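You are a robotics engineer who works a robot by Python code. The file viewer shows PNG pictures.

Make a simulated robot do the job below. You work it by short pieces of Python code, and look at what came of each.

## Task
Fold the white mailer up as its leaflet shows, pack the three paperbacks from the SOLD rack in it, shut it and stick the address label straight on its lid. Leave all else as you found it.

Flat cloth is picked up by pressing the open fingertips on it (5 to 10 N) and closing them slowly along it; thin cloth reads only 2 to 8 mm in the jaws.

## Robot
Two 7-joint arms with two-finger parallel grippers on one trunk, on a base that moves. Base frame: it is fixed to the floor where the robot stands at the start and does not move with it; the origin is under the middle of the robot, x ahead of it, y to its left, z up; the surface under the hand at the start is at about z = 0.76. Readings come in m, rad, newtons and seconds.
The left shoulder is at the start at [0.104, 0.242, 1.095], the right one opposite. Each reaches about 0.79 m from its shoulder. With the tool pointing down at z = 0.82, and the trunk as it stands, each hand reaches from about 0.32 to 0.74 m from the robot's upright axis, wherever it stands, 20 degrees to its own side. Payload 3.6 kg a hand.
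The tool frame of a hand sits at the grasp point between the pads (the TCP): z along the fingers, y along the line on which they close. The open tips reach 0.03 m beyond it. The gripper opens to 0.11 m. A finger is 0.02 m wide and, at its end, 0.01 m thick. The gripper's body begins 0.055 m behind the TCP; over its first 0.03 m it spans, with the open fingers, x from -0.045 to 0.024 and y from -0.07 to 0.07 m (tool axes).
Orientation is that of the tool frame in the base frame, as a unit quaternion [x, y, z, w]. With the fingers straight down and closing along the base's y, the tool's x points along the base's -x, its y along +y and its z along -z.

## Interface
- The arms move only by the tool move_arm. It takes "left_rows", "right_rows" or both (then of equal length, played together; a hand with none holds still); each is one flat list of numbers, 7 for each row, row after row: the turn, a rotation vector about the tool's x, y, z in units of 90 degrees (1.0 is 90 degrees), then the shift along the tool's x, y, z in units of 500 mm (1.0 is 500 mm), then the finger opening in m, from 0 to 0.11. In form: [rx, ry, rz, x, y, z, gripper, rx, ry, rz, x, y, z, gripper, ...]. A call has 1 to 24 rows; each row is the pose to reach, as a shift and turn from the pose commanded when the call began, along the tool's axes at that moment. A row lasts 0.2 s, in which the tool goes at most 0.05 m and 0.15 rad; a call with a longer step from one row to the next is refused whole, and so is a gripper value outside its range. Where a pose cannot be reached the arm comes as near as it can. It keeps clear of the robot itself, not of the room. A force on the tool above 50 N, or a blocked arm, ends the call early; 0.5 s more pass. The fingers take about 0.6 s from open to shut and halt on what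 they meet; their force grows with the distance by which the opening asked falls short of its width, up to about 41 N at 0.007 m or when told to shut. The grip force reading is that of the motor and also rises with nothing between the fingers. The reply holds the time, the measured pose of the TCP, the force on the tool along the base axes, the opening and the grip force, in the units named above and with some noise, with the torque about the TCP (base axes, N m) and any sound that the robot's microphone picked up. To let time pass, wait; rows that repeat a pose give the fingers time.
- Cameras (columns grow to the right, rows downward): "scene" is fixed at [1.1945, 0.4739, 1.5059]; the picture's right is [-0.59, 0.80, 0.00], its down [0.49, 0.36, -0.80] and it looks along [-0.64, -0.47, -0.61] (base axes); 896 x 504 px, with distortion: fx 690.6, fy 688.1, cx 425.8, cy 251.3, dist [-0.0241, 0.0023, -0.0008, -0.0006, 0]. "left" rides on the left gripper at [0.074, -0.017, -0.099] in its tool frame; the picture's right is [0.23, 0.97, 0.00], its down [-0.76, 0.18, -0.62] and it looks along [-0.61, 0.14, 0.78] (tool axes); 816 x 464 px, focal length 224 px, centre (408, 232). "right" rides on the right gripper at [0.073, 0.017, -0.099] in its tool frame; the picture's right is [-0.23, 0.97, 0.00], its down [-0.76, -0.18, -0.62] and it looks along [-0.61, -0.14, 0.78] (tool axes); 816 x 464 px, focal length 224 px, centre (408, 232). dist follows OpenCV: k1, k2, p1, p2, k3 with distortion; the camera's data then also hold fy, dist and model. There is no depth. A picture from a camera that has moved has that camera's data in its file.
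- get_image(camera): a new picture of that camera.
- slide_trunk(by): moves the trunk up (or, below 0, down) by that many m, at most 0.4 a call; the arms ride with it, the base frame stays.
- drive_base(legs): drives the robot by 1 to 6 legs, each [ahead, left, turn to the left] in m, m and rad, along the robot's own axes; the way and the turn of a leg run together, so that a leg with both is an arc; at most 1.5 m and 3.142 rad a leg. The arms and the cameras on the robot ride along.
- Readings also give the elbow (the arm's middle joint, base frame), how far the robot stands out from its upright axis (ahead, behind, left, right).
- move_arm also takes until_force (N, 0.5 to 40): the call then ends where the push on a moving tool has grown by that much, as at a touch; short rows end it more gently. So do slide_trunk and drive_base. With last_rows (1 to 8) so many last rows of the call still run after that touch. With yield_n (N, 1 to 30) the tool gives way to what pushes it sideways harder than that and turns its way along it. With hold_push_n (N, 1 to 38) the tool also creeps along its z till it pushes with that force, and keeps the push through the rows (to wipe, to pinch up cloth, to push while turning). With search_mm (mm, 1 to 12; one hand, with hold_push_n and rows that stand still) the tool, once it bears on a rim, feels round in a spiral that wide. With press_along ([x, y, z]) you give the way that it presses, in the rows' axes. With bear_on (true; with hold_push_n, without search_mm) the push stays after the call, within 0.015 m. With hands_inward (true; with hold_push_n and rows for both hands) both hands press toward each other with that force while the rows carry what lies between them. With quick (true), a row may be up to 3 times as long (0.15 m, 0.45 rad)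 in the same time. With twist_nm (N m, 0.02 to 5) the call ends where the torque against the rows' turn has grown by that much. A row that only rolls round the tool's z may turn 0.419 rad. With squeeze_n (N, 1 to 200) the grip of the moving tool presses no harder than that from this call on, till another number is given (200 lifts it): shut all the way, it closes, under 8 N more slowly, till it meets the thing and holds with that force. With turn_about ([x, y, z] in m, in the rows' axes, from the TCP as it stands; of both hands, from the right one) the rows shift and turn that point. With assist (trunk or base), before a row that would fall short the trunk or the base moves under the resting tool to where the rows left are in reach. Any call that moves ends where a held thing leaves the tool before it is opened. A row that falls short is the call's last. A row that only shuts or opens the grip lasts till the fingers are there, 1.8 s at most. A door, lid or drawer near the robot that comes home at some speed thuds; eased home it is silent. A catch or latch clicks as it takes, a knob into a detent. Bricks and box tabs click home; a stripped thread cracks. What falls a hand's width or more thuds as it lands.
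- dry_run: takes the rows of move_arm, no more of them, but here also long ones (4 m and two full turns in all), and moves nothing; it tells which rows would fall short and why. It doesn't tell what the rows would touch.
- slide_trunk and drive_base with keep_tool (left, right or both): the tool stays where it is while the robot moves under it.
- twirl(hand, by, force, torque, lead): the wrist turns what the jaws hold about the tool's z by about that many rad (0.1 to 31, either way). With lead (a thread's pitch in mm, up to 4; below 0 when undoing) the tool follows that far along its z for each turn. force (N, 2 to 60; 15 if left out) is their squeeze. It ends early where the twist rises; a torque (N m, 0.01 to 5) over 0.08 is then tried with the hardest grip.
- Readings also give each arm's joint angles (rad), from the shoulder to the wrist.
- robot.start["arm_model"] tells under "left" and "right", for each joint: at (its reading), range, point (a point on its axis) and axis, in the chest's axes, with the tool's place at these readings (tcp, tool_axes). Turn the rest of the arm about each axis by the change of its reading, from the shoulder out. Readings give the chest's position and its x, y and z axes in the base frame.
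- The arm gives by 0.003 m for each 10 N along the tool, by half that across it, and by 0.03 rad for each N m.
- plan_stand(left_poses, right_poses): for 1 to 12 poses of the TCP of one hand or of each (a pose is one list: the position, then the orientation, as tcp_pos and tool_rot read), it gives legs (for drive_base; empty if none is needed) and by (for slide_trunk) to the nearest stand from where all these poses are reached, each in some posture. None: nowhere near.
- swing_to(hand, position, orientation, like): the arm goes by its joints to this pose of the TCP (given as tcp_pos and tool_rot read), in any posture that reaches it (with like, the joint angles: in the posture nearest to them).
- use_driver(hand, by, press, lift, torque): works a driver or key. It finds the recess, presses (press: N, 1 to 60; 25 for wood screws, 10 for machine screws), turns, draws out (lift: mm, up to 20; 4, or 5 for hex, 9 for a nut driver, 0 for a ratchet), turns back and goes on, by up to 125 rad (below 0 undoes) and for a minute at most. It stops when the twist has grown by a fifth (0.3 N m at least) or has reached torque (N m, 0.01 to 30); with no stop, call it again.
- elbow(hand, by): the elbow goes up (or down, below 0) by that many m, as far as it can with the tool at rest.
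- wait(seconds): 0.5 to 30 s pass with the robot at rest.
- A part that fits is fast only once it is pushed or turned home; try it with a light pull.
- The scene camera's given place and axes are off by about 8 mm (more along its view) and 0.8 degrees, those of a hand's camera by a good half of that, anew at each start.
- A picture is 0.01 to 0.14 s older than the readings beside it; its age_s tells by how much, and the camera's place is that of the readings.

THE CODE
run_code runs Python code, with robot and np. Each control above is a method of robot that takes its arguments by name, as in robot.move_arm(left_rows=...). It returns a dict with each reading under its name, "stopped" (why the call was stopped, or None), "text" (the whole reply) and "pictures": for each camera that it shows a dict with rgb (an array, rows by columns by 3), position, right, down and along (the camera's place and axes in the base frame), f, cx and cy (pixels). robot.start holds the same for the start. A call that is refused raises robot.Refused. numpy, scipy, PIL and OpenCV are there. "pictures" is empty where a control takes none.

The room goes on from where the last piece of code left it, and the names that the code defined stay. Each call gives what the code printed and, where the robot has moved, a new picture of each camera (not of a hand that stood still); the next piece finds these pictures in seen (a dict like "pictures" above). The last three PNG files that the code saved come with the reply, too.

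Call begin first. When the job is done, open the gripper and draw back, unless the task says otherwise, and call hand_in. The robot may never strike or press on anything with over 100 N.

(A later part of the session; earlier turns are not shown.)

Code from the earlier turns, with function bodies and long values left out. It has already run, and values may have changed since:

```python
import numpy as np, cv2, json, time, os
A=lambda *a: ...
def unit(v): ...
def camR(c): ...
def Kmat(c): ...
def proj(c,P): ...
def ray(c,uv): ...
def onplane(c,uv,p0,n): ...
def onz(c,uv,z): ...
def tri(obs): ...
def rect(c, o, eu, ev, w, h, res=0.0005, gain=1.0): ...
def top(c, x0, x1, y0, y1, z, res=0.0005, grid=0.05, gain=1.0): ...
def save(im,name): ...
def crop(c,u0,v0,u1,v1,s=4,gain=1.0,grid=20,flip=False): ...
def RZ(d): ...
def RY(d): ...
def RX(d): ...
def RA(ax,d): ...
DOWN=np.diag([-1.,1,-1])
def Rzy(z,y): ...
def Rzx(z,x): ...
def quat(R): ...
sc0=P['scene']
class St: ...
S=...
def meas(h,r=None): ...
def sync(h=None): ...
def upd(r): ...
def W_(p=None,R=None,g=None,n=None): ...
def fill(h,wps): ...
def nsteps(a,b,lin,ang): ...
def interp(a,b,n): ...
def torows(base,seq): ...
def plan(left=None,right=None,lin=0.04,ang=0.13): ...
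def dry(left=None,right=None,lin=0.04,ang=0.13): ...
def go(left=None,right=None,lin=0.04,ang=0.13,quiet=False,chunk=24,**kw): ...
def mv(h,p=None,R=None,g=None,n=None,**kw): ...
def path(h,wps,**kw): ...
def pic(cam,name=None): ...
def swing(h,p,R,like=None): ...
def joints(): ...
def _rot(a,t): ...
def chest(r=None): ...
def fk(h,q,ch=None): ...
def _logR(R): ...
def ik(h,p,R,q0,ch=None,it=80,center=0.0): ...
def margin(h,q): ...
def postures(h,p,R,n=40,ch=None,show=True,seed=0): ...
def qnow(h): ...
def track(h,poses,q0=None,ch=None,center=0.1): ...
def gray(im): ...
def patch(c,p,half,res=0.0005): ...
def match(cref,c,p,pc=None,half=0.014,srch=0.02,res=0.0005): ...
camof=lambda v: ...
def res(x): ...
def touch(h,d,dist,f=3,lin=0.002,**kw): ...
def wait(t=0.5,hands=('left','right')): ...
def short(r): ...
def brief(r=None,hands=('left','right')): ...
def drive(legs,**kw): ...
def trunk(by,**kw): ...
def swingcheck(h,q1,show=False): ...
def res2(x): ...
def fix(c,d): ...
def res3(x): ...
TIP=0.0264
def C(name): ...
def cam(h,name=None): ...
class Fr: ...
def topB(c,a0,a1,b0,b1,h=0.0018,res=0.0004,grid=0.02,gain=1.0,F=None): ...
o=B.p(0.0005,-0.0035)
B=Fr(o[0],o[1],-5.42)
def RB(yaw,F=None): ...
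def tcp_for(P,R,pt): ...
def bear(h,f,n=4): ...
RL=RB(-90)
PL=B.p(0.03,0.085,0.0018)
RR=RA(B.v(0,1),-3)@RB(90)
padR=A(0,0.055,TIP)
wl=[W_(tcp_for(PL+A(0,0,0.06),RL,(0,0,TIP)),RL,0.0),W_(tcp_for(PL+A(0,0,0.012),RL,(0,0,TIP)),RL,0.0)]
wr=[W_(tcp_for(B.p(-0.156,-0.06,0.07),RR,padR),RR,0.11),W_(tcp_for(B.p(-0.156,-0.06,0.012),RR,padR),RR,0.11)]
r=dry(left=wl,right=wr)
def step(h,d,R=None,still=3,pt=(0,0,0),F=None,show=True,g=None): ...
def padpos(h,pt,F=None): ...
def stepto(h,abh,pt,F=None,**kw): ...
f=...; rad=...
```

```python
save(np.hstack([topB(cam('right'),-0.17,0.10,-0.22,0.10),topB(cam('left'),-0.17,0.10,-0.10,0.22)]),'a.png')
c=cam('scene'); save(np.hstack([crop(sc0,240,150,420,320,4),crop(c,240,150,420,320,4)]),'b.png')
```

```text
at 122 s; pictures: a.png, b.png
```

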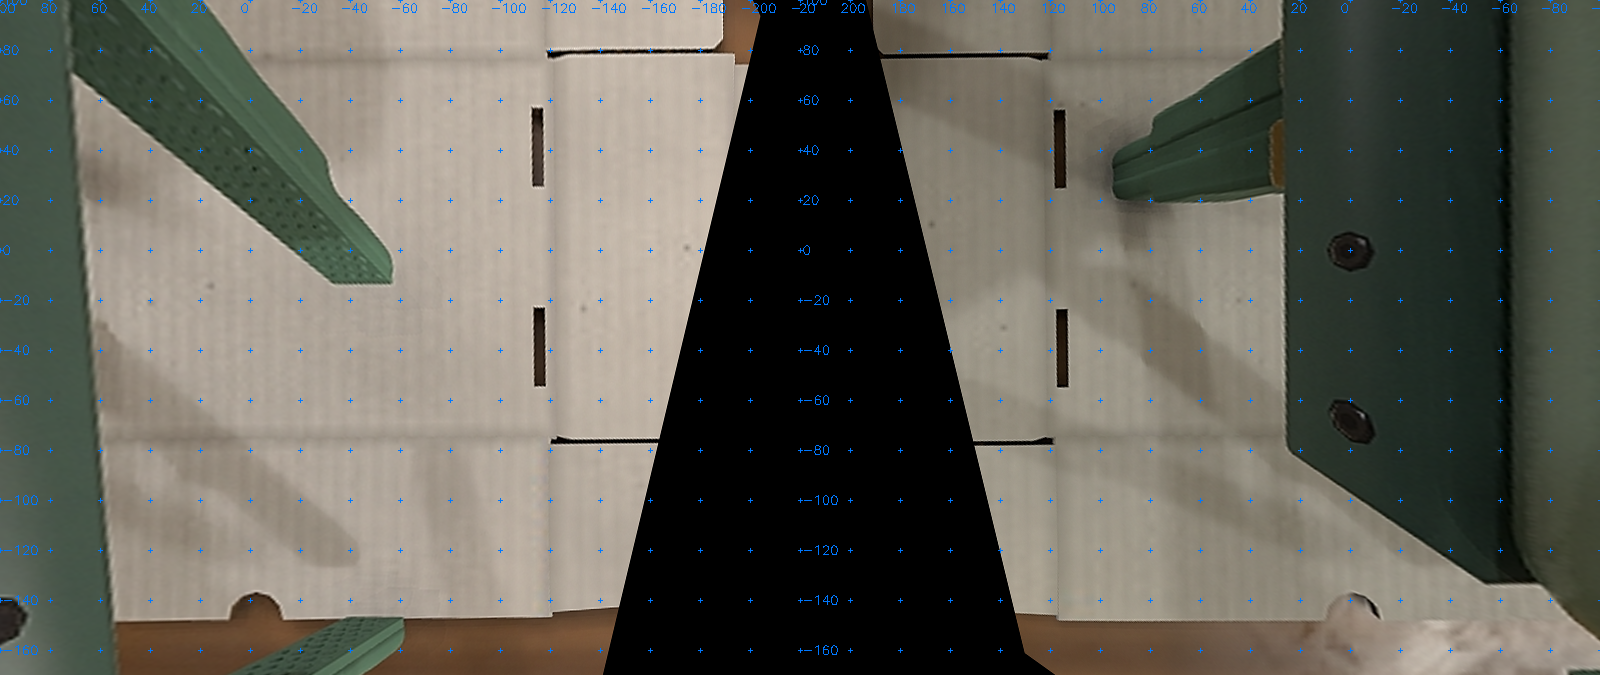

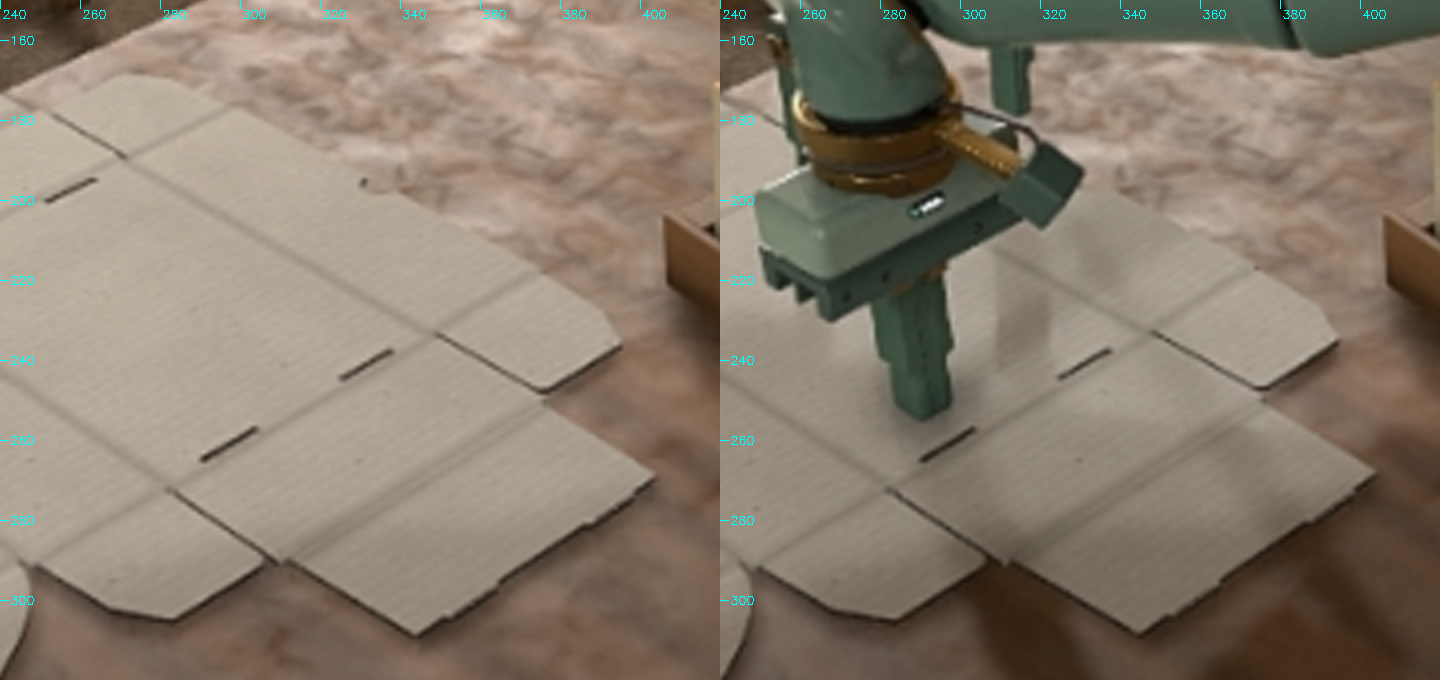

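```python
B=Fr(B.o[0]+0.0006,B.o[1]-0.0003,B.deg+0.4)
RL=RB(-90); PL=B.p(0.025,0.08,0.0018)
go(left=[W_(S.cmd['left'][0]+A(0,0,0.012)),W_(tcp_for(PL+A(0,0,0.010),RL,(0,0,TIP)),RL,0.065,4)],lin=0.01)
touch('left',(0,0,-1),0.02,f=4); bear('left',25)
RR=RA(B.v(0,1),-2.2)@RB(90)
go(right=[W_(tcp_for(B.p(-0.153,-0.06,0.02),RR,padR),RR,0.11),W_(tcp_for(B.p(-0.153,-0.06,0.004),RR,padR),RR,0.11)],lin=0.01)
for i in range(10):
    f=step('right',A(0,0,-0.0007),pt=padR)
    if f[2]>1.5: break
r=mv('right',g=0.095,n=3,squeeze_n=3); wait(0.5)
```

```text
L p [ 0.5507 -0.3353  0.7964] z [-0.  0. -1.] y [ 1.   -0.09 -0.  ] F [-1.2, 0.1, 0.0] w 0.0649 gf 0.1
L p [ 0.5494 -0.3356  0.7916] z [ 0.  0. -1.] y [ 1.   -0.09  0.  ] F [0.5, -0.4, 1.1] w 0.0649 gf 0.9
    stopped in row 4 (left hand): the force on the tool changed by as much as was asked; the commanded pose now lies on the row's line, as far along as the tool got
L p [ 0.5492 -0.3356  0.7914] z [ 0.  0. -1.] y [ 1.   -0.08  0.  ] F [1.4, 3.6, 26.3] w 0.0649 gf 0.1
R p [ 0.4158 -0.4639  0.7989] z [ 0.04 -0.01 -1.  ] y [-1.    0.08 -0.04] F [-0.7, 0.6, -0.5] w 0.11 gf 0.1
cmd [-153.   -60.     3.3] meas [-151.9  -61.3    3.5] F [ 0.2 -0.2  0.6]
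cmd [-153.   -60.     2.6] meas [-151.7  -60.9    1.4] F [-0.4  0.3 -0.1]
cmd [-153.   -60.     1.9] meas [-151.7  -61.     1.4] F [-0.4 -0.1  0.8]
cmd [-153.   -60.     1.2] meas [-151.4  -59.3    2. ] F [-0.1  0.5 -0.1]
cmd [-153.   -60.     0.5] meas [-150.6  -59.7    0.1] F [0.1 0.7 0.1]
cmd [-153.   -60.    -0.2] meas [-150.9  -59.    -0.3] F [-0.3 -1.4 -0.2]
cmd [-153.   -60.    -0.9] meas [-150.3  -61.7   -1.1] F [-1.5  0.2  1.9]
R p [ 0.4152 -0.4645  0.791 ] z [ 0.03  0.   -1.  ] y [-1.    0.09 -0.03] F [-3.9, -0.1, 1.6] w 0.1018 gf 2.5
L p [ 0.5492 -0.3357  0.7914] z [ 0.  0. -1.] y [ 1.   -0.08  0.  ] F [2.2, 2.8, 23.8] w 0.0649 gf 0.2
R p [ 0.4152 -0.4645  0.791 ] z [ 0.03  0.   -1.  ] y [-1.    0.09 -0.03] F [-4.6, 0.2, 1.9] w 0.1018 gf 1.6
at 141 s; pictures: scene, right, left
```

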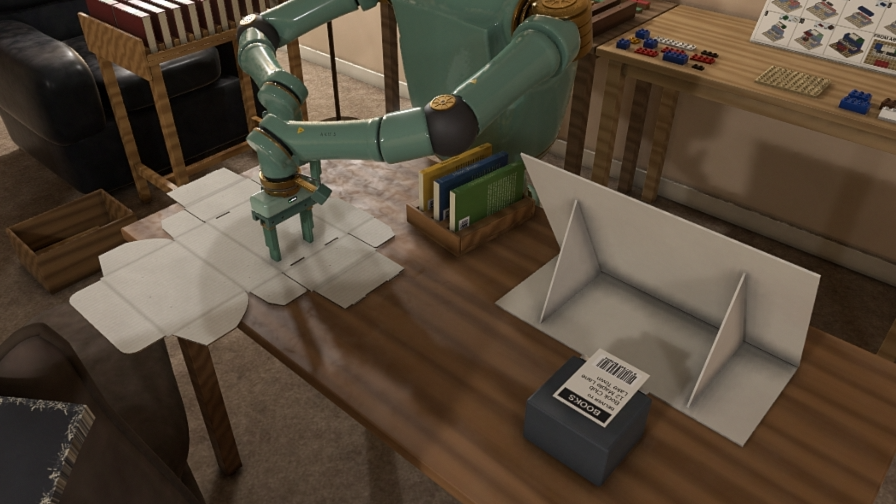

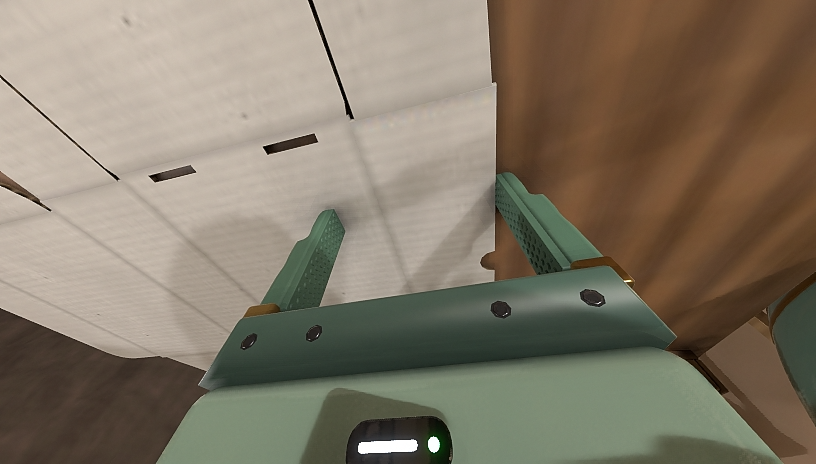

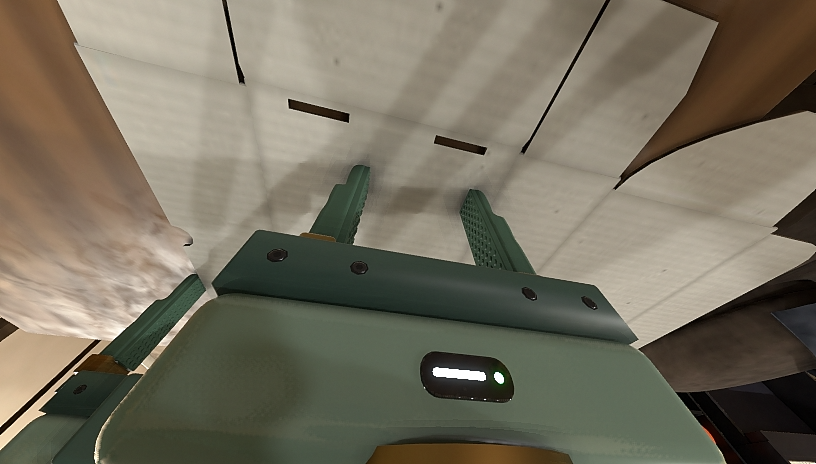

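```python
r=mv('right',g=0.07,n=2,squeeze_n=5); wait(0.5,('right',))
p,R=S.cmd['right']
if meas('right') and S.r['right_grip_width']>0.095:
    r=go(right=[W_(p+B.v(0,0,0.004)),W_(p+B.v(0.001,0,0.012)),W_(p+B.v(0.003,0,0.022))])
    wait(0.5,('right',))
```

```text
R p [ 0.4137 -0.4652  0.7913] z [ 0.03 -0.   -1.  ] y [-1.    0.09 -0.03] F [-8.6, -2.0, 2.7] w 0.0966 gf 4.5
R p [ 0.4137 -0.4652  0.7913] z [ 0.03 -0.   -1.  ] y [-1.    0.09 -0.03] F [-9.4, -1.0, 2.0] w 0.0966 gf 4.6
R p [ 0.4177 -0.4663  0.8124] z [ 0.03 -0.   -1.  ] y [-1.    0.08 -0.03] F [-5.9, -1.9, -2.1] w 0.0924 gf 3.1
R p [ 0.4178 -0.4663  0.8124] z [ 0.04 -0.   -1.  ] y [-1.    0.09 -0.04] F [-6.8, -1.9, -2.3] w 0.0923 gf 2.9
at 156 s; pictures: scene, right
```

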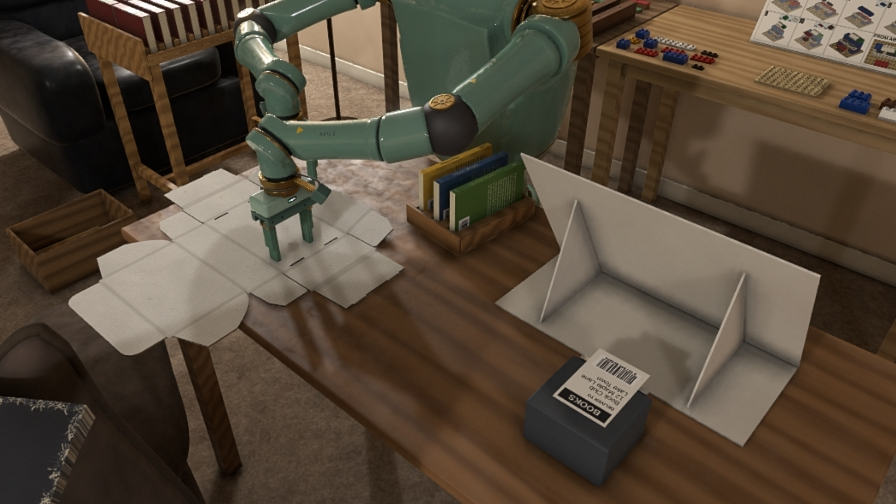

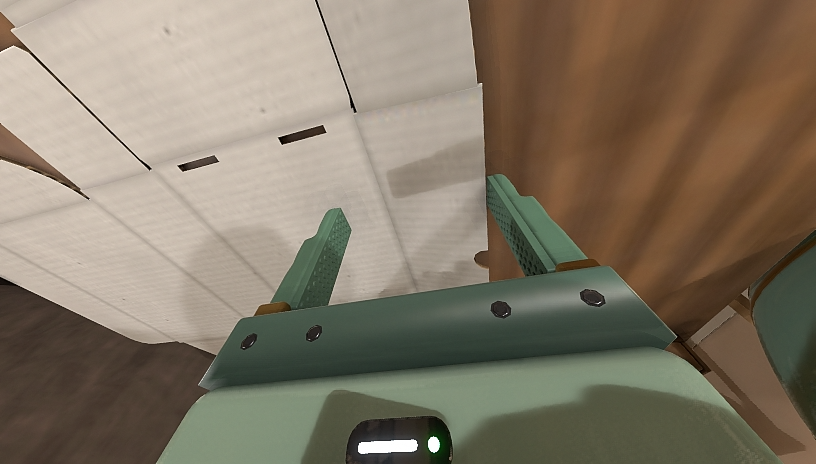

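```python
def padnow(h,sgn=1,F=None):
    p,R=meas(h); return (F or B).inv(p+R@A(0,sgn*S.r[h+'_grip_width']/2,TIP))
print(padnow('right'))
p,R=S.cmd['right']; t0=np.radians(17); rad=0.073
for th in (27,37,47,55):
    t=np.radians(th)
    go(right=[W_(p+B.v(rad*(np.cos(t0)-np.cos(t)),0,rad*(np.sin(t)-np.sin(t0)))),W_(n=2)],quiet=True)
    f=np.array(S.r['right_force'])@B.R
    print(th,padnow('right'),S.r['right_grip_width'],f.round(1),'tang',round(f[0]*np.sin(t)+f[2]*np.cos(t),1),'L',S.r['left_force'])
```

```text
[-0.1413 -0.062   0.0197]
27 [-0.138  -0.061   0.0322] 0.0922 [-7.2 -1.7 -1.6] tang -4.7 L [2.1, 4.3, 25.7]
37 [-0.1289 -0.0609  0.0448] 0.0922 [-7.6 -2.9  0.8] tang -3.9 L [2.9, 4.2, 24.6]
47 [-0.117  -0.06    0.0547] 0.0843 [-6.   0.9  3.2] tang -2.2 L [1.9, 2.4, 26.0]
55 [-0.1016 -0.0603  0.0605] 0.0704 [-5.8 -0.3  1.3] tang -4.0 L [3.3, 3.3, 24.9]
at 162 s; pictures: scene, right
```

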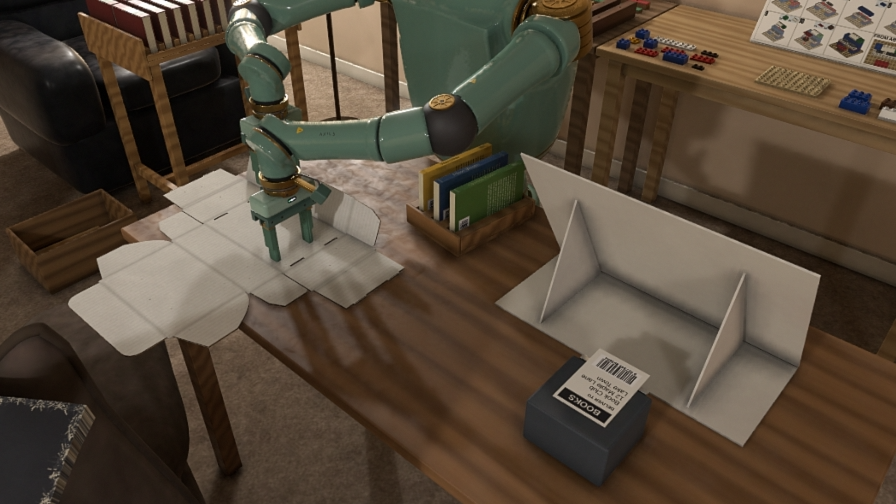

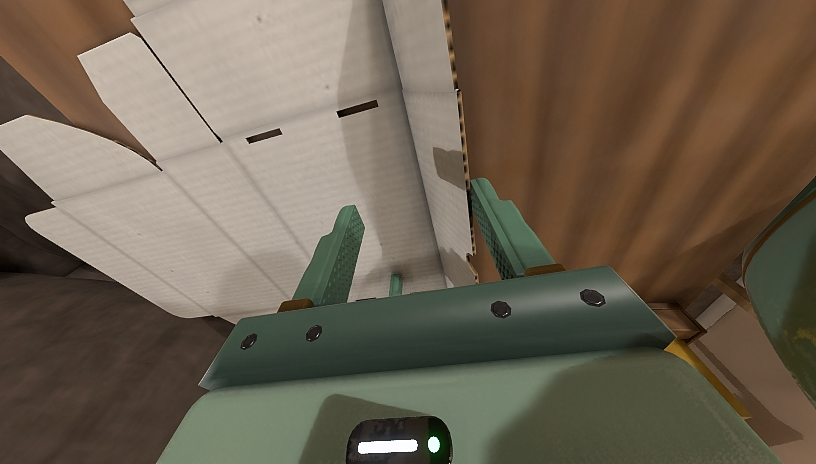

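```python
lib3=r'''
HW=0.076; HL=0.120; HH=0.073
def T4(R=np.eye(3),t=(0,0,0)):
    T=np.eye(4); T[:3,:3]=R; T[:3,3]=t; return T
def hinge(p,ax,deg):
    R=RA(ax,deg); p=np.array(p,float); return T4(R,p-R@p)
ANG0=dict(F=0,K=0,eFL=0,eFR=0,eKL=0,eKR=0,oL=0,oR=0,sL=0,sR=0,iL=0,iR=0,lid=0,tuck=0,dL=0,dR=0)
def panels(an,F):
    z=0.0009; T0=T4(F.R,F.o); out={}
    def add(n,T,pts): out[n]=(T,(np.c_[np.array(pts,float),np.full(len(pts),z),np.ones(len(pts))]@T.T)[:,:3])
    add('base',T0,[(-HW,-HL),(HW,-HL),(HW,HL),(-HW,HL)])
    TF=T0@hinge((-HW,0,z),(0,1,0),an['F']); add('F',TF,[(-HW,-.117),(-.149,-.117),(-.149,-.011),(-.139,-.005),(-.139,.005),(-.149,.011),(-.149,.117),(-HW,.117)])
    TK=T0@hinge((HW,0,z),(0,-1,0),an['K']); add('K',TK,[(HW,-.117),(.1495,-.117),(.1495,.117),(HW,.117)])
    TL=TK@hinge((.1495,0,z),(0,-1,0),an['lid']); add('lid',TL,[(.1495,-.109),(.2985,-.109),(.2985,.109),(.1495,.109)])
    add('tuck',TL@hinge((.2985,0,z),(0,-1,0),an['tuck']),[(.2985,-.105),(.347,-.105),(.359,-.099),(.3645,-.087),(.3645,.087),(.359,.099),(.347,.105),(.2985,.105)])
    for s,n in ((1,'L'),(-1,'R')):
        for w,Tw,q in (('F',TF,-1),('K',TK,1)):
            add('e'+w+n,Tw@hinge((0,s*.117,z),(s,0,0),an['e'+w+n]),[(q*.079,s*.117),(q*.080,s*.187),(q*.083,s*.190),(q*.131,s*.190),(q*.144,s*.165),(q*.147,s*.117)])
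        To=T0@hinge((0,s*HL,z),(s,0,0),an['o'+n]); add('o'+n,To,[(-.0775,s*HL),(-.0775,s*.1935),(.0775,s*.1935),(.0775,s*HL)])
        Ts=To@hinge((0,s*.1935,z),(s,0,0),an['s'+n]); add('s'+n,Ts,[(-.074,s*.1935),(-.074,s*.1995),(.074,s*.1995),(.074,s*.1935)])
        add('i'+n,Ts@hinge((0,s*.1995,z),(s,0,0),an['i'+n]),[(-.0735,s*.1995),(-.0705,s*.2705),(.0705,s*.2705),(.0735,s*.1995)])
        add('d'+n,TL@hinge((0,s*.109,z),(s,0,0),an['d'+n]),[(.152,s*.109),(.158,s*.128),(.18,s*.152),(.215,s*.173),(.269,s*.173),(.291,s*.109)])
        for q in (1,-1): add('slot%s%d'%(n,q),T0,[(q*.025,s*.1117),(q*.056,s*.1117),(q*.056,s*.1157),(q*.025,s*.1157)])
    return out
def overlay(c,an=None,F=None,s=2,box=None,gain=1.0,only=None,flip=None):
    an=an or S.an; F=F or B; H_,W2=c['rgb'].shape[:2]
    if flip is None: flip='dist' not in c
    if box is None: box=(0,0,W2,300) if flip else (40,40,480,400)
    u0,v0,u1,v1=box; im=crop(c,u0,v0,u1,v1,s,gain,0,flip)
    for n,(T,P) in panels(an,F).items():
        if only and n not in only: continue
        for i in range(len(P)):
            uv=proj(c,np.linspace(P[i],P[(i+1)%len(P)],8))
            if np.isnan(uv).any() or np.abs(uv).max()>5000: continue
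            xy=(A(u1,v1)-uv)*s if flip else (uv-A(u0,v0))*s
            cv2.polylines(im,[np.round(xy*16).astype(np.int32)],False,(255,40,40),1,cv2.LINE_AA,4)
    return im
def vstack(ims):
    w=max(i.shape[1] for i in ims); return np.vstack([np.pad(i,((0,2),(0,w-i.shape[1]),(0,0))) for i in ims])
def hstack(ims):
    h=max(i.shape[0] for i in ims); return np.hstack([np.pad(i,((0,h-i.shape[0]),(0,2),(0,0))) for i in ims])
def look3(): 
    S.c={k:cam(k) for k in ('scene','left','right')}; return S.c
def show(an=None,F=None,name='a.png',sbox=(60,60,460,370),**kw):
    save(hstack([vstack([overlay(S.c['left'],an,F,1.25,**kw),overlay(S.c['right'],an,F,1.25,**kw)]),overlay(S.c['scene'],an,F,2.4,sbox,**kw)]),name)
'''
open('lib3.py','w').write(lib3); exec(lib3)
S.an=dict(ANG0)
mv('right',g=0.11,n=3)
p,R=S.cmd['right']; mv('right',p+B.v(-0.02,0,0.02))
look3()
def fitbase(cs,F=None,an=None,ref='m2',F0=None,pts=None,srch=0.012):
    # shift of the base from its slots and corners, against the first pictures
    F=F or B; cref=C(ref); res=0.0004; half=0.02; src=[];dst=[]
    for ab in (pts or [(-.04,.1137),(.04,.1137),(-.04,-.1137),(.04,-.1137)]):
        def pat(c,Fx,h): return cv2.GaussianBlur(gray(rect(c,Fx.p(ab[0]+h,ab[1]+h*0.999,0.0018),Fx.v(0,-1),Fx.v(-1,0),2*h+res,2*h+res,res)),(0,0),1)
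        T=np.full((101,41),200,np.float32); T[11:90,15:26]=40; T=cv2.GaussianBlur(T,(0,0),1.5)
        for c in cs:
            I=pat(c,F,half+srch); m=cv2.matchTemplate(I,T,cv2.TM_CCOEFF_NORMED)
            _,s,_,(u,v)=cv2.minMaxLoc(m)
            if s>0.8:
                d=A(-(v-(m.shape[0]-1)/2)*res,-(u-(m.shape[1]-1)/2)*res)
                src.append(ab); dst.append(A(*ab)+d); print('  slot',ab,np.round(d*1000,1),round(s,2))
    src=np.array(src); dst=np.array(dst)
    if len(set(map(tuple,src)))<2: print('too few'); return F
    a=src-src.mean(0); b=dst-dst.mean(0); th=np.arctan2((a[:,0]*b[:,1]-a[:,1]*b[:,0]).sum(),(a*b).sum())
    t=dst.mean(0)-RZ(np.degrees(th))[:2,:2]@src.mean(0); o=F.p(*t)
    print('base',o,F.deg+np.degrees(th)); return Fr(o[0],o[1],F.deg+np.degrees(th))
B=fitbase([S.c['left'],S.c['right']])
S.an['F']=50; show()
```

```text
R p [ 0.4471 -0.4689  0.8527] z [ 0.04 -0.   -1.  ] y [-1.    0.09 -0.04] F [0.1, -0.1, 0.8] w 0.1098 gf 0.0
R p [ 0.4286 -0.4645  0.8701] z [ 0.04 -0.   -1.  ] y [-1.    0.09 -0.04] F [-0.7, 0.6, -0.2] w 0.1098 gf 0.0
  slot (-0.04, 0.1137) [3.2 0.4] 0.97
  slot (-0.04, 0.1137) [ 0.8 -4. ] 0.95
  slot (0.04, 0.1137) [2.8 2. ] 0.95
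  slot (0.04, 0.1137) [ 0.8 -2.8] 0.94
  slot (-0.04, -0.1137) [ 5.2 -3.2] 0.97
  slot (0.04, -0.1137) [ 5.2 -1.6] 0.96
base [ 0.5224 -0.4148  0.7646] -4.165945998065477
at 163 s; pictures: scene, right, a.png
```

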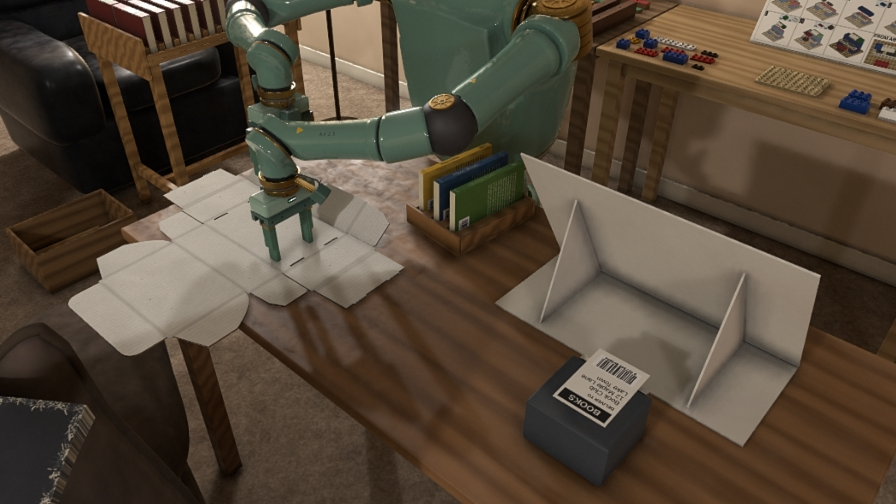

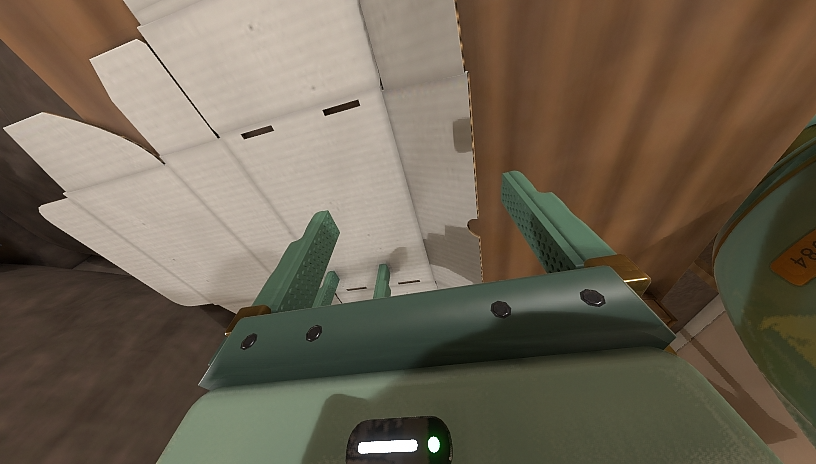

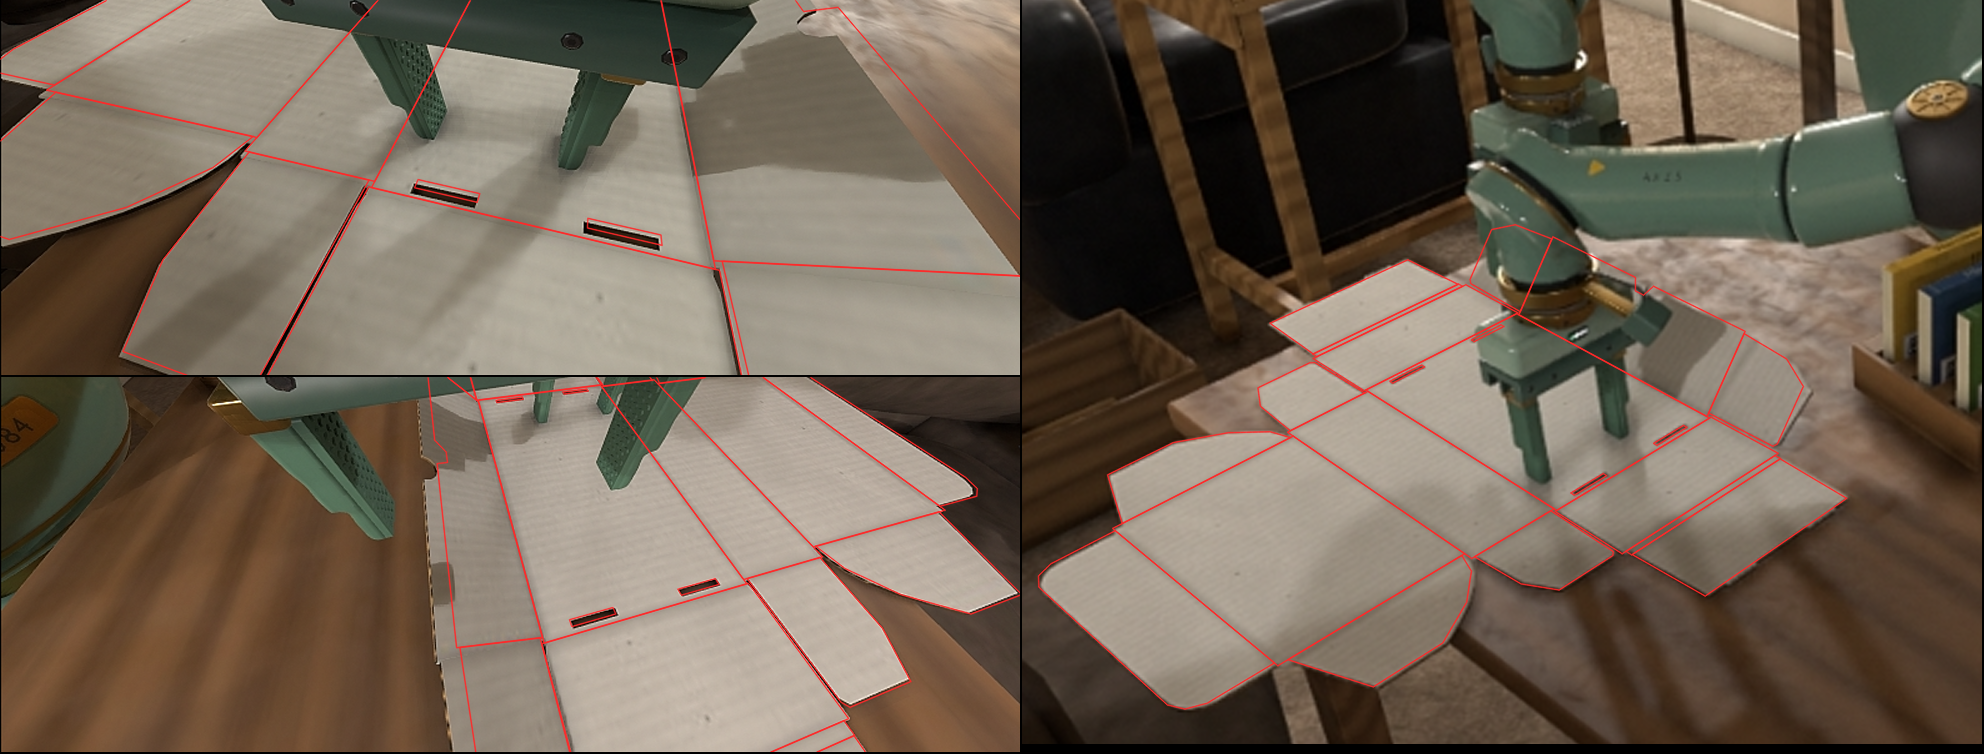

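```python
RR=RB(90)
def wallpt(th,r=0.073,drop=0.014):
    # where the pad's lower edge goes for a wall at th degrees (inward distance from the crease, height)
    t=np.radians(th)
    if th<=90: return -r*np.cos(t)-0.001*np.sin(t), r*np.sin(t)-drop+0.001
    rr=r-drop
    return -rr*np.cos(t)-0.001*np.sin(t), rr*np.sin(t)+0.001-0.001*np.cos(t)
def fw(th,b=-0.055,out=0.0):
    u,hh=wallpt(th); return W_(tcp_for(B.p(-HW+u-out,b,hh),RR,padR),RR,0.11)
go(right=[fw(44,out=0.008)],lin=0.015,squeeze_n=200)
for ths in ((44,55,65,75),(82,90,98),(105,112)):
    go(right=[fw(t) for t in ths]+[W_(n=2)],lin=0.006,quiet=True)
    print(ths[-1],padnow('right'),(np.array(S.r['right_force'])@B.R).round(1),S.r['left_force'])
    if S.bad: break
look3(); S.an['F']=112; show(name='b.png')
go(right=[fw(100),fw(90),fw(90,out=0.02)],lin=0.01)
look3(); S.an['F']=88; show()
```

```text
R p [ 0.4386 -0.464   0.8288] z [ 0.01  0.   -1.  ] y [-1.    0.07 -0.01] F [-1.1, 0.0, 0.0] w 0.1098 gf 0.0
75 [-0.0947 -0.0548  0.058 ] [-3.5 -1.  -0.3] [2.6, 3.8, 24.0]
98 [-0.0674 -0.0542  0.0604] [-3.4  0.1 -0.1] [2.6, 3.9, 23.7]
112 [-0.0526 -0.0548  0.0568] [-3.5 -0.1  0.2] [1.1, 3.3, 24.3]
R p [ 0.4789 -0.4652  0.8502] z [ 0.01  0.   -1.  ] y [-1.    0.07 -0.01] F [-0.4, 0.1, 0.2] w 0.1098 gf 0.1
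at 173 s; pictures: scene, right, b.png, a.png
```

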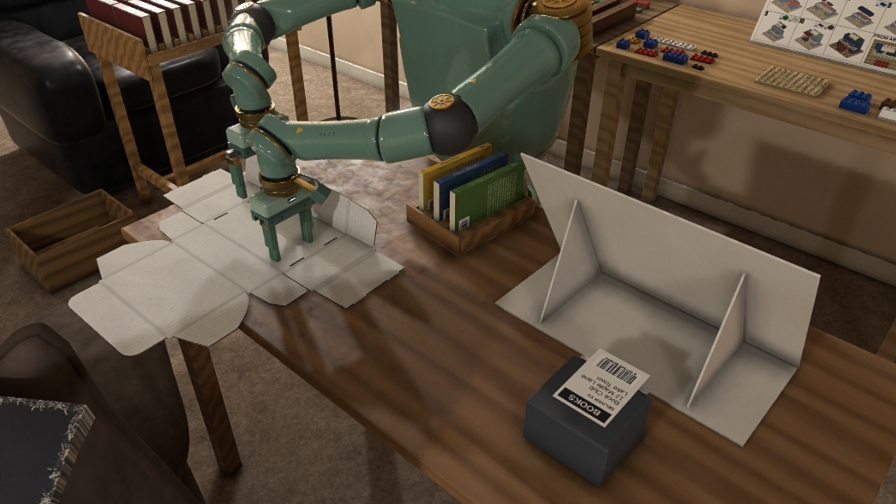

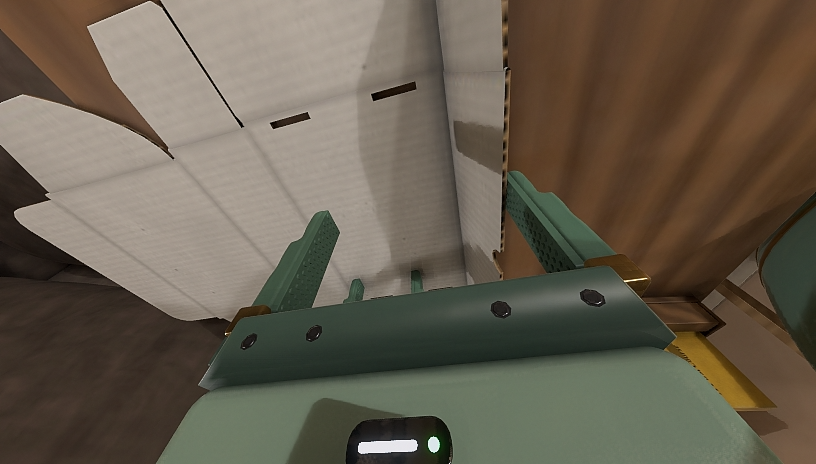

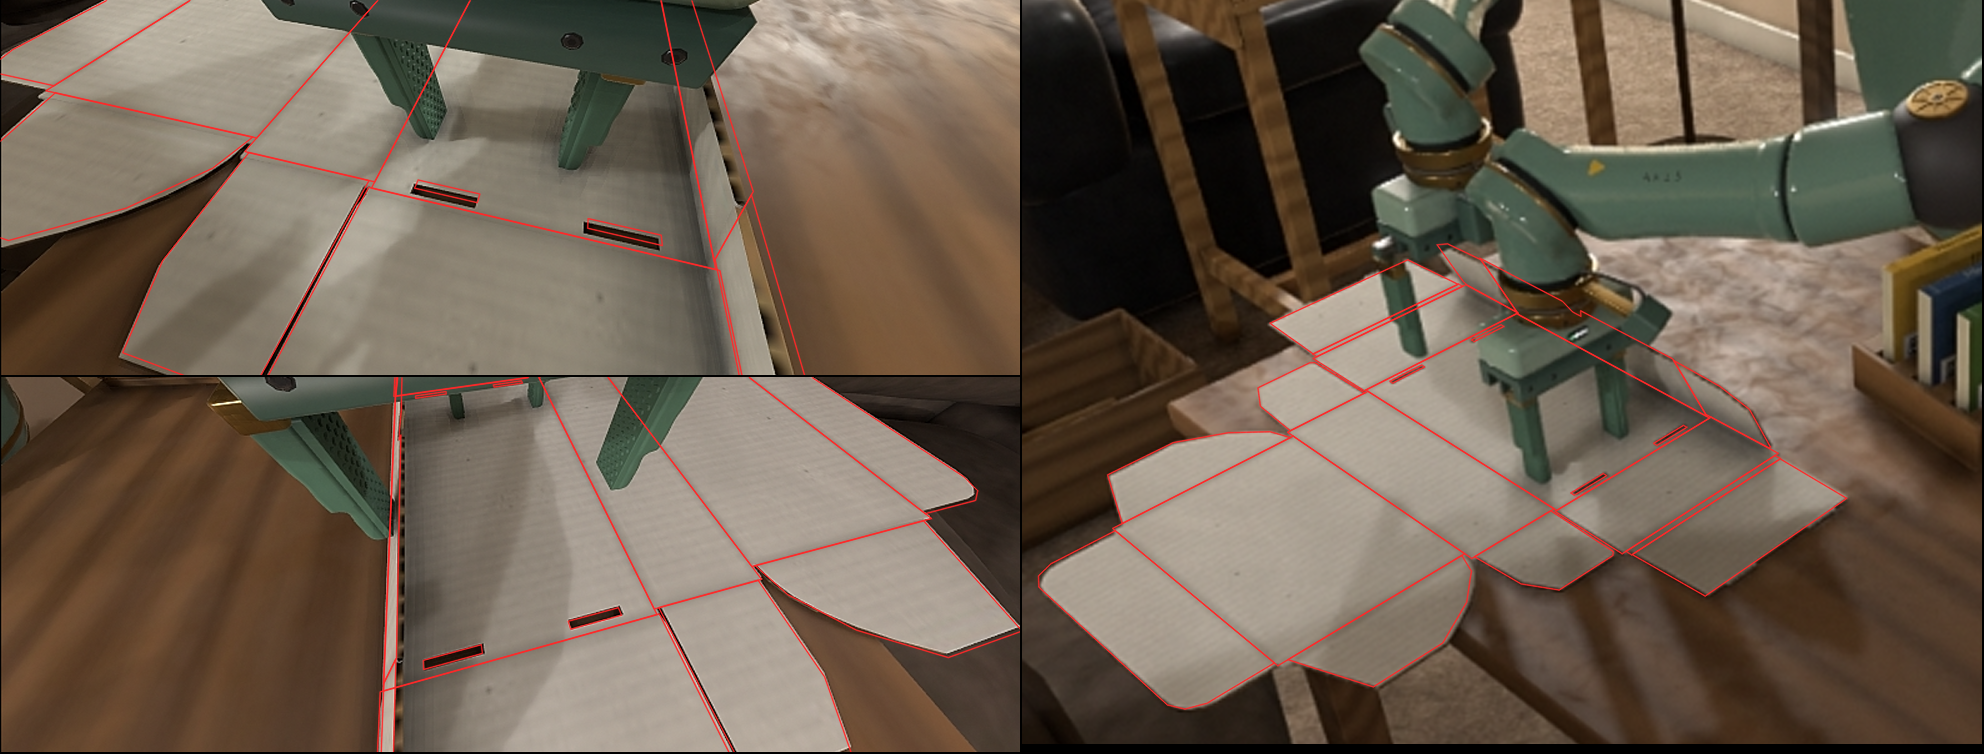

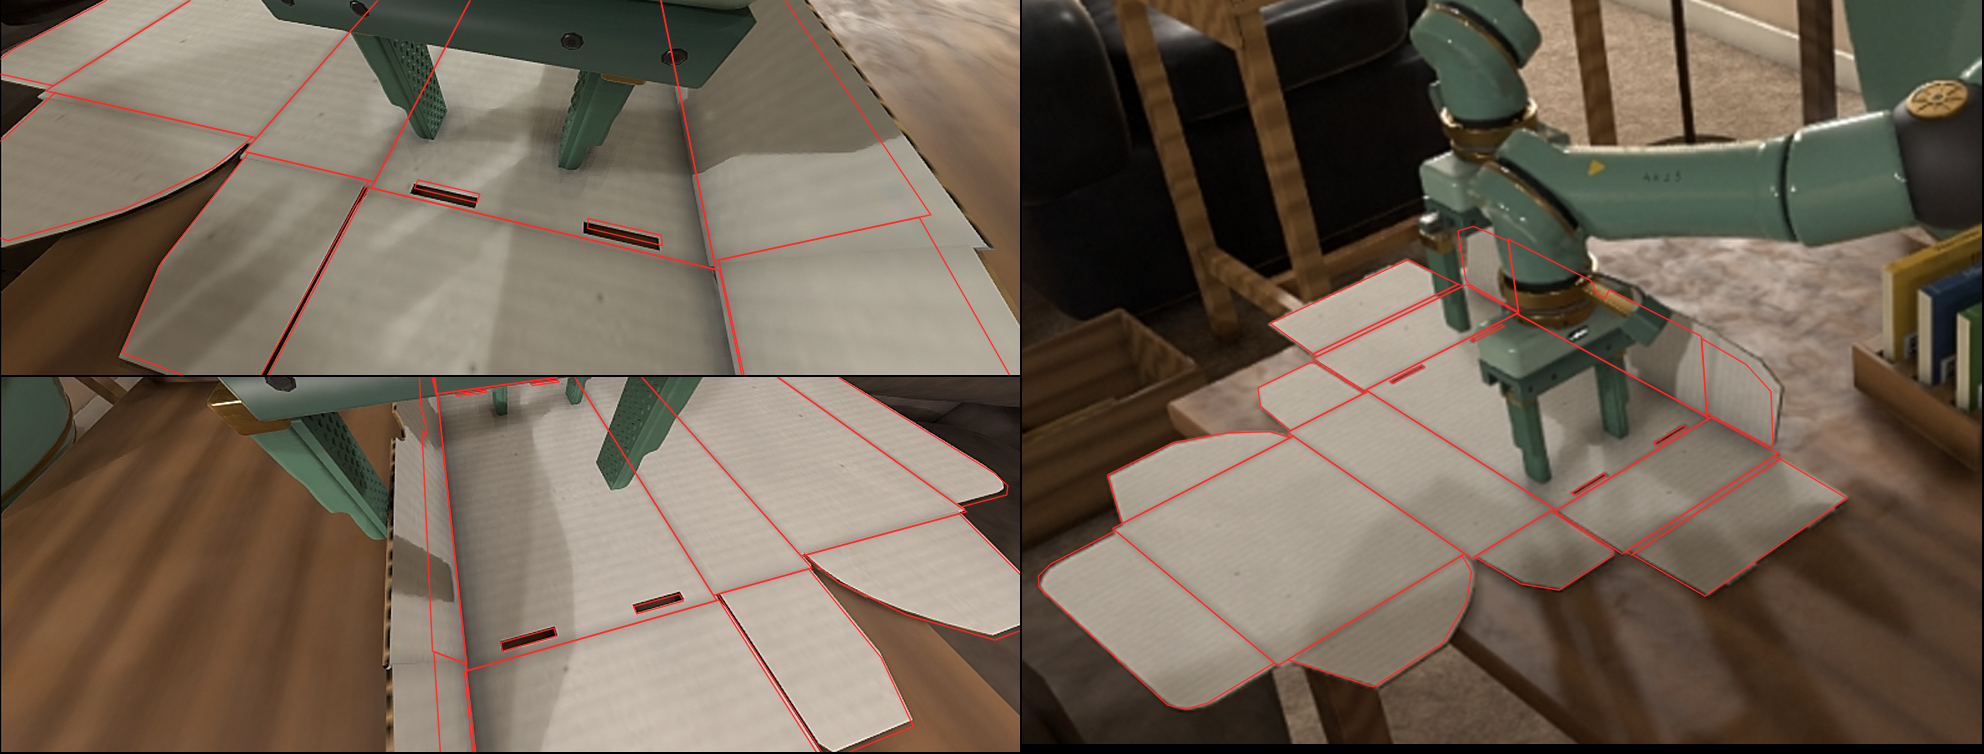

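```python
def scan(key,angs,cs,edges,an=None,F=None,pn=None,top=3):
    an=dict(an or S.an); F=F or B; out=[]
    Gs=[cv2.GaussianBlur(gray(c['rgb']),(0,0),0.8) for c in cs]
    for t in angs:
        an[key]=t; Pn=panels(an,F); row=[]
        for c,G in zip(cs,Gs):
            sc=0
            for n,i in edges:
                P=Pn[n][1]; uv=proj(c,np.linspace(P[i],P[(i+1)%len(P)],30))
                if np.isnan(uv).any(): continue
                d=uv[-1]-uv[0]; nn=A(-d[1],d[0])/(np.linalg.norm(d)+1e-9)
                smp=lambda q: cv2.remap(G,q[:,0:1].astype(np.float32),q[:,1:2].astype(np.float32),cv2.INTER_LINEAR,borderMode=cv2.BORDER_REPLICATE).ravel()
                a_,b_,m_=smp(uv+nn*1.8),smp(uv-nn*1.8),smp(uv)
                sc+=np.mean(np.minimum(np.abs(a_-m_)+np.abs(b_-m_),60))
            row.append(sc)
        out.append(row)
    out=np.array(out)
    for j in range(len(cs)):
        o=out[:,j]; pk=[i for i in range(len(o)) if o[i]>=o[max(0,i-3):i+4].max()]; pk.sort(key=lambda i:-o[i])
        print('  ',key,'cam',j,[(float(angs[i]),round(float(o[i]))) for i in pk[:top]])
    return out
go(right=[fw(90,out=0.035)],lin=0.01)
look3(); scan('F',np.arange(50,120,1.),[S.c['left'],S.c['right'],S.c['scene']],[('F',1),('F',5)])
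RL=RB(-90); PL=B.p(0.04,0.08,0.0018)
go(left=[W_(S.cmd['left'][0]+A(0,0,0.012)),W_(tcp_for(PL+A(0,0,0.008),RL,(0,0,TIP)),RL,0.04,4)],lin=0.01)
touch('left',(0,0,-1),0.02,f=4); bear('left',25)
def foldF(top):
    go(right=[fw(t) for t in np.r_[80,90,np.arange(100,top,8),top]]+[W_(n=3)],lin=0.007,quiet=True)
    print(top,padnow('right'),(np.array(S.r['right_force'])@B.R).round(1),S.r['left_force'])
    look3(); scan('F',np.arange(100,160,1.),[S.c['left'],S.c['right'],S.c['scene']],[('F',1),('F',5)])
    go(right=[fw(t) for t in (120,105,90)]+[fw(90,out=0.025)],lin=0.01)
    look3(); scan('F',np.arange(50,120,1.),[S.c['left'],S.c['right'],S.c['scene']],[('F',1),('F',5)])
foldF(130)
S.an['F']=86; show()
```

```text
R p [ 0.4641 -0.4639  0.8496] z [ 0.01  0.   -1.  ] y [-1.    0.07 -0.01] F [-0.7, 0.2, 0.0] w 0.1098 gf 0.0
   F cam 0 [(79.0, 51), (56.0, 10), (62.0, 10)]
   F cam 1 [(73.0, 56), (92.0, 46), (52.0, 16)]
   F cam 2 [(73.0, 71), (54.0, 38), (98.0, 37)]
!! left off by 0.0089 m 0.009 rad
L p [ 0.5676 -0.3397  0.7921] z [-0.  0. -1.] y [ 1.   -0.08 -0.  ] F [-1.7, 1.0, 4.4] w 0.0399 gf 0.1
L p [ 0.5688 -0.3395  0.7921] z [-0.  0. -1.] y [ 1.   -0.08 -0.  ] F [0.6, -0.3, 0.7] w 0.0401 gf 0.1
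    stopped in row 3 (left hand): the force on the tool changed by as much as was asked; the commanded pose now lies on the row's line, as far along as the tool got
L p [ 0.5687 -0.3394  0.7918] z [ 0. -0. -1.] y [ 1.   -0.08  0.  ] F [0.4, -0.2, 24.8] w 0.04 gf 0.0
130 [-0.0385 -0.0541  0.0484] [-2.5 -0.8  4.7] [1.3, -0.6, 24.4]
   F cam 0 [(128.0, 29), (110.0, 10), (106.0, 8)]
   F cam 1 [(129.0, 71), (116.0, 56), (107.0, 10)]
   F cam 2 [(127.0, 65), (110.0, 32), (100.0, 31)]
R p [ 0.4733 -0.4668  0.8518] z [ 0.01 -0.   -1.  ] y [-1.    0.07 -0.01] F [-0.3, -0.4, 0.3] w 0.1098 gf 0.0
   F cam 0 [(93.0, 47), (59.0, 15), (68.0, 13)]
   F cam 1 [(90.0, 53), (98.0, 44), (62.0, 15)]
   F cam 2 [(91.0, 70), (57.0, 46), (75.0, 40)]
at 183 s; pictures: scene, right, left, a.png
```

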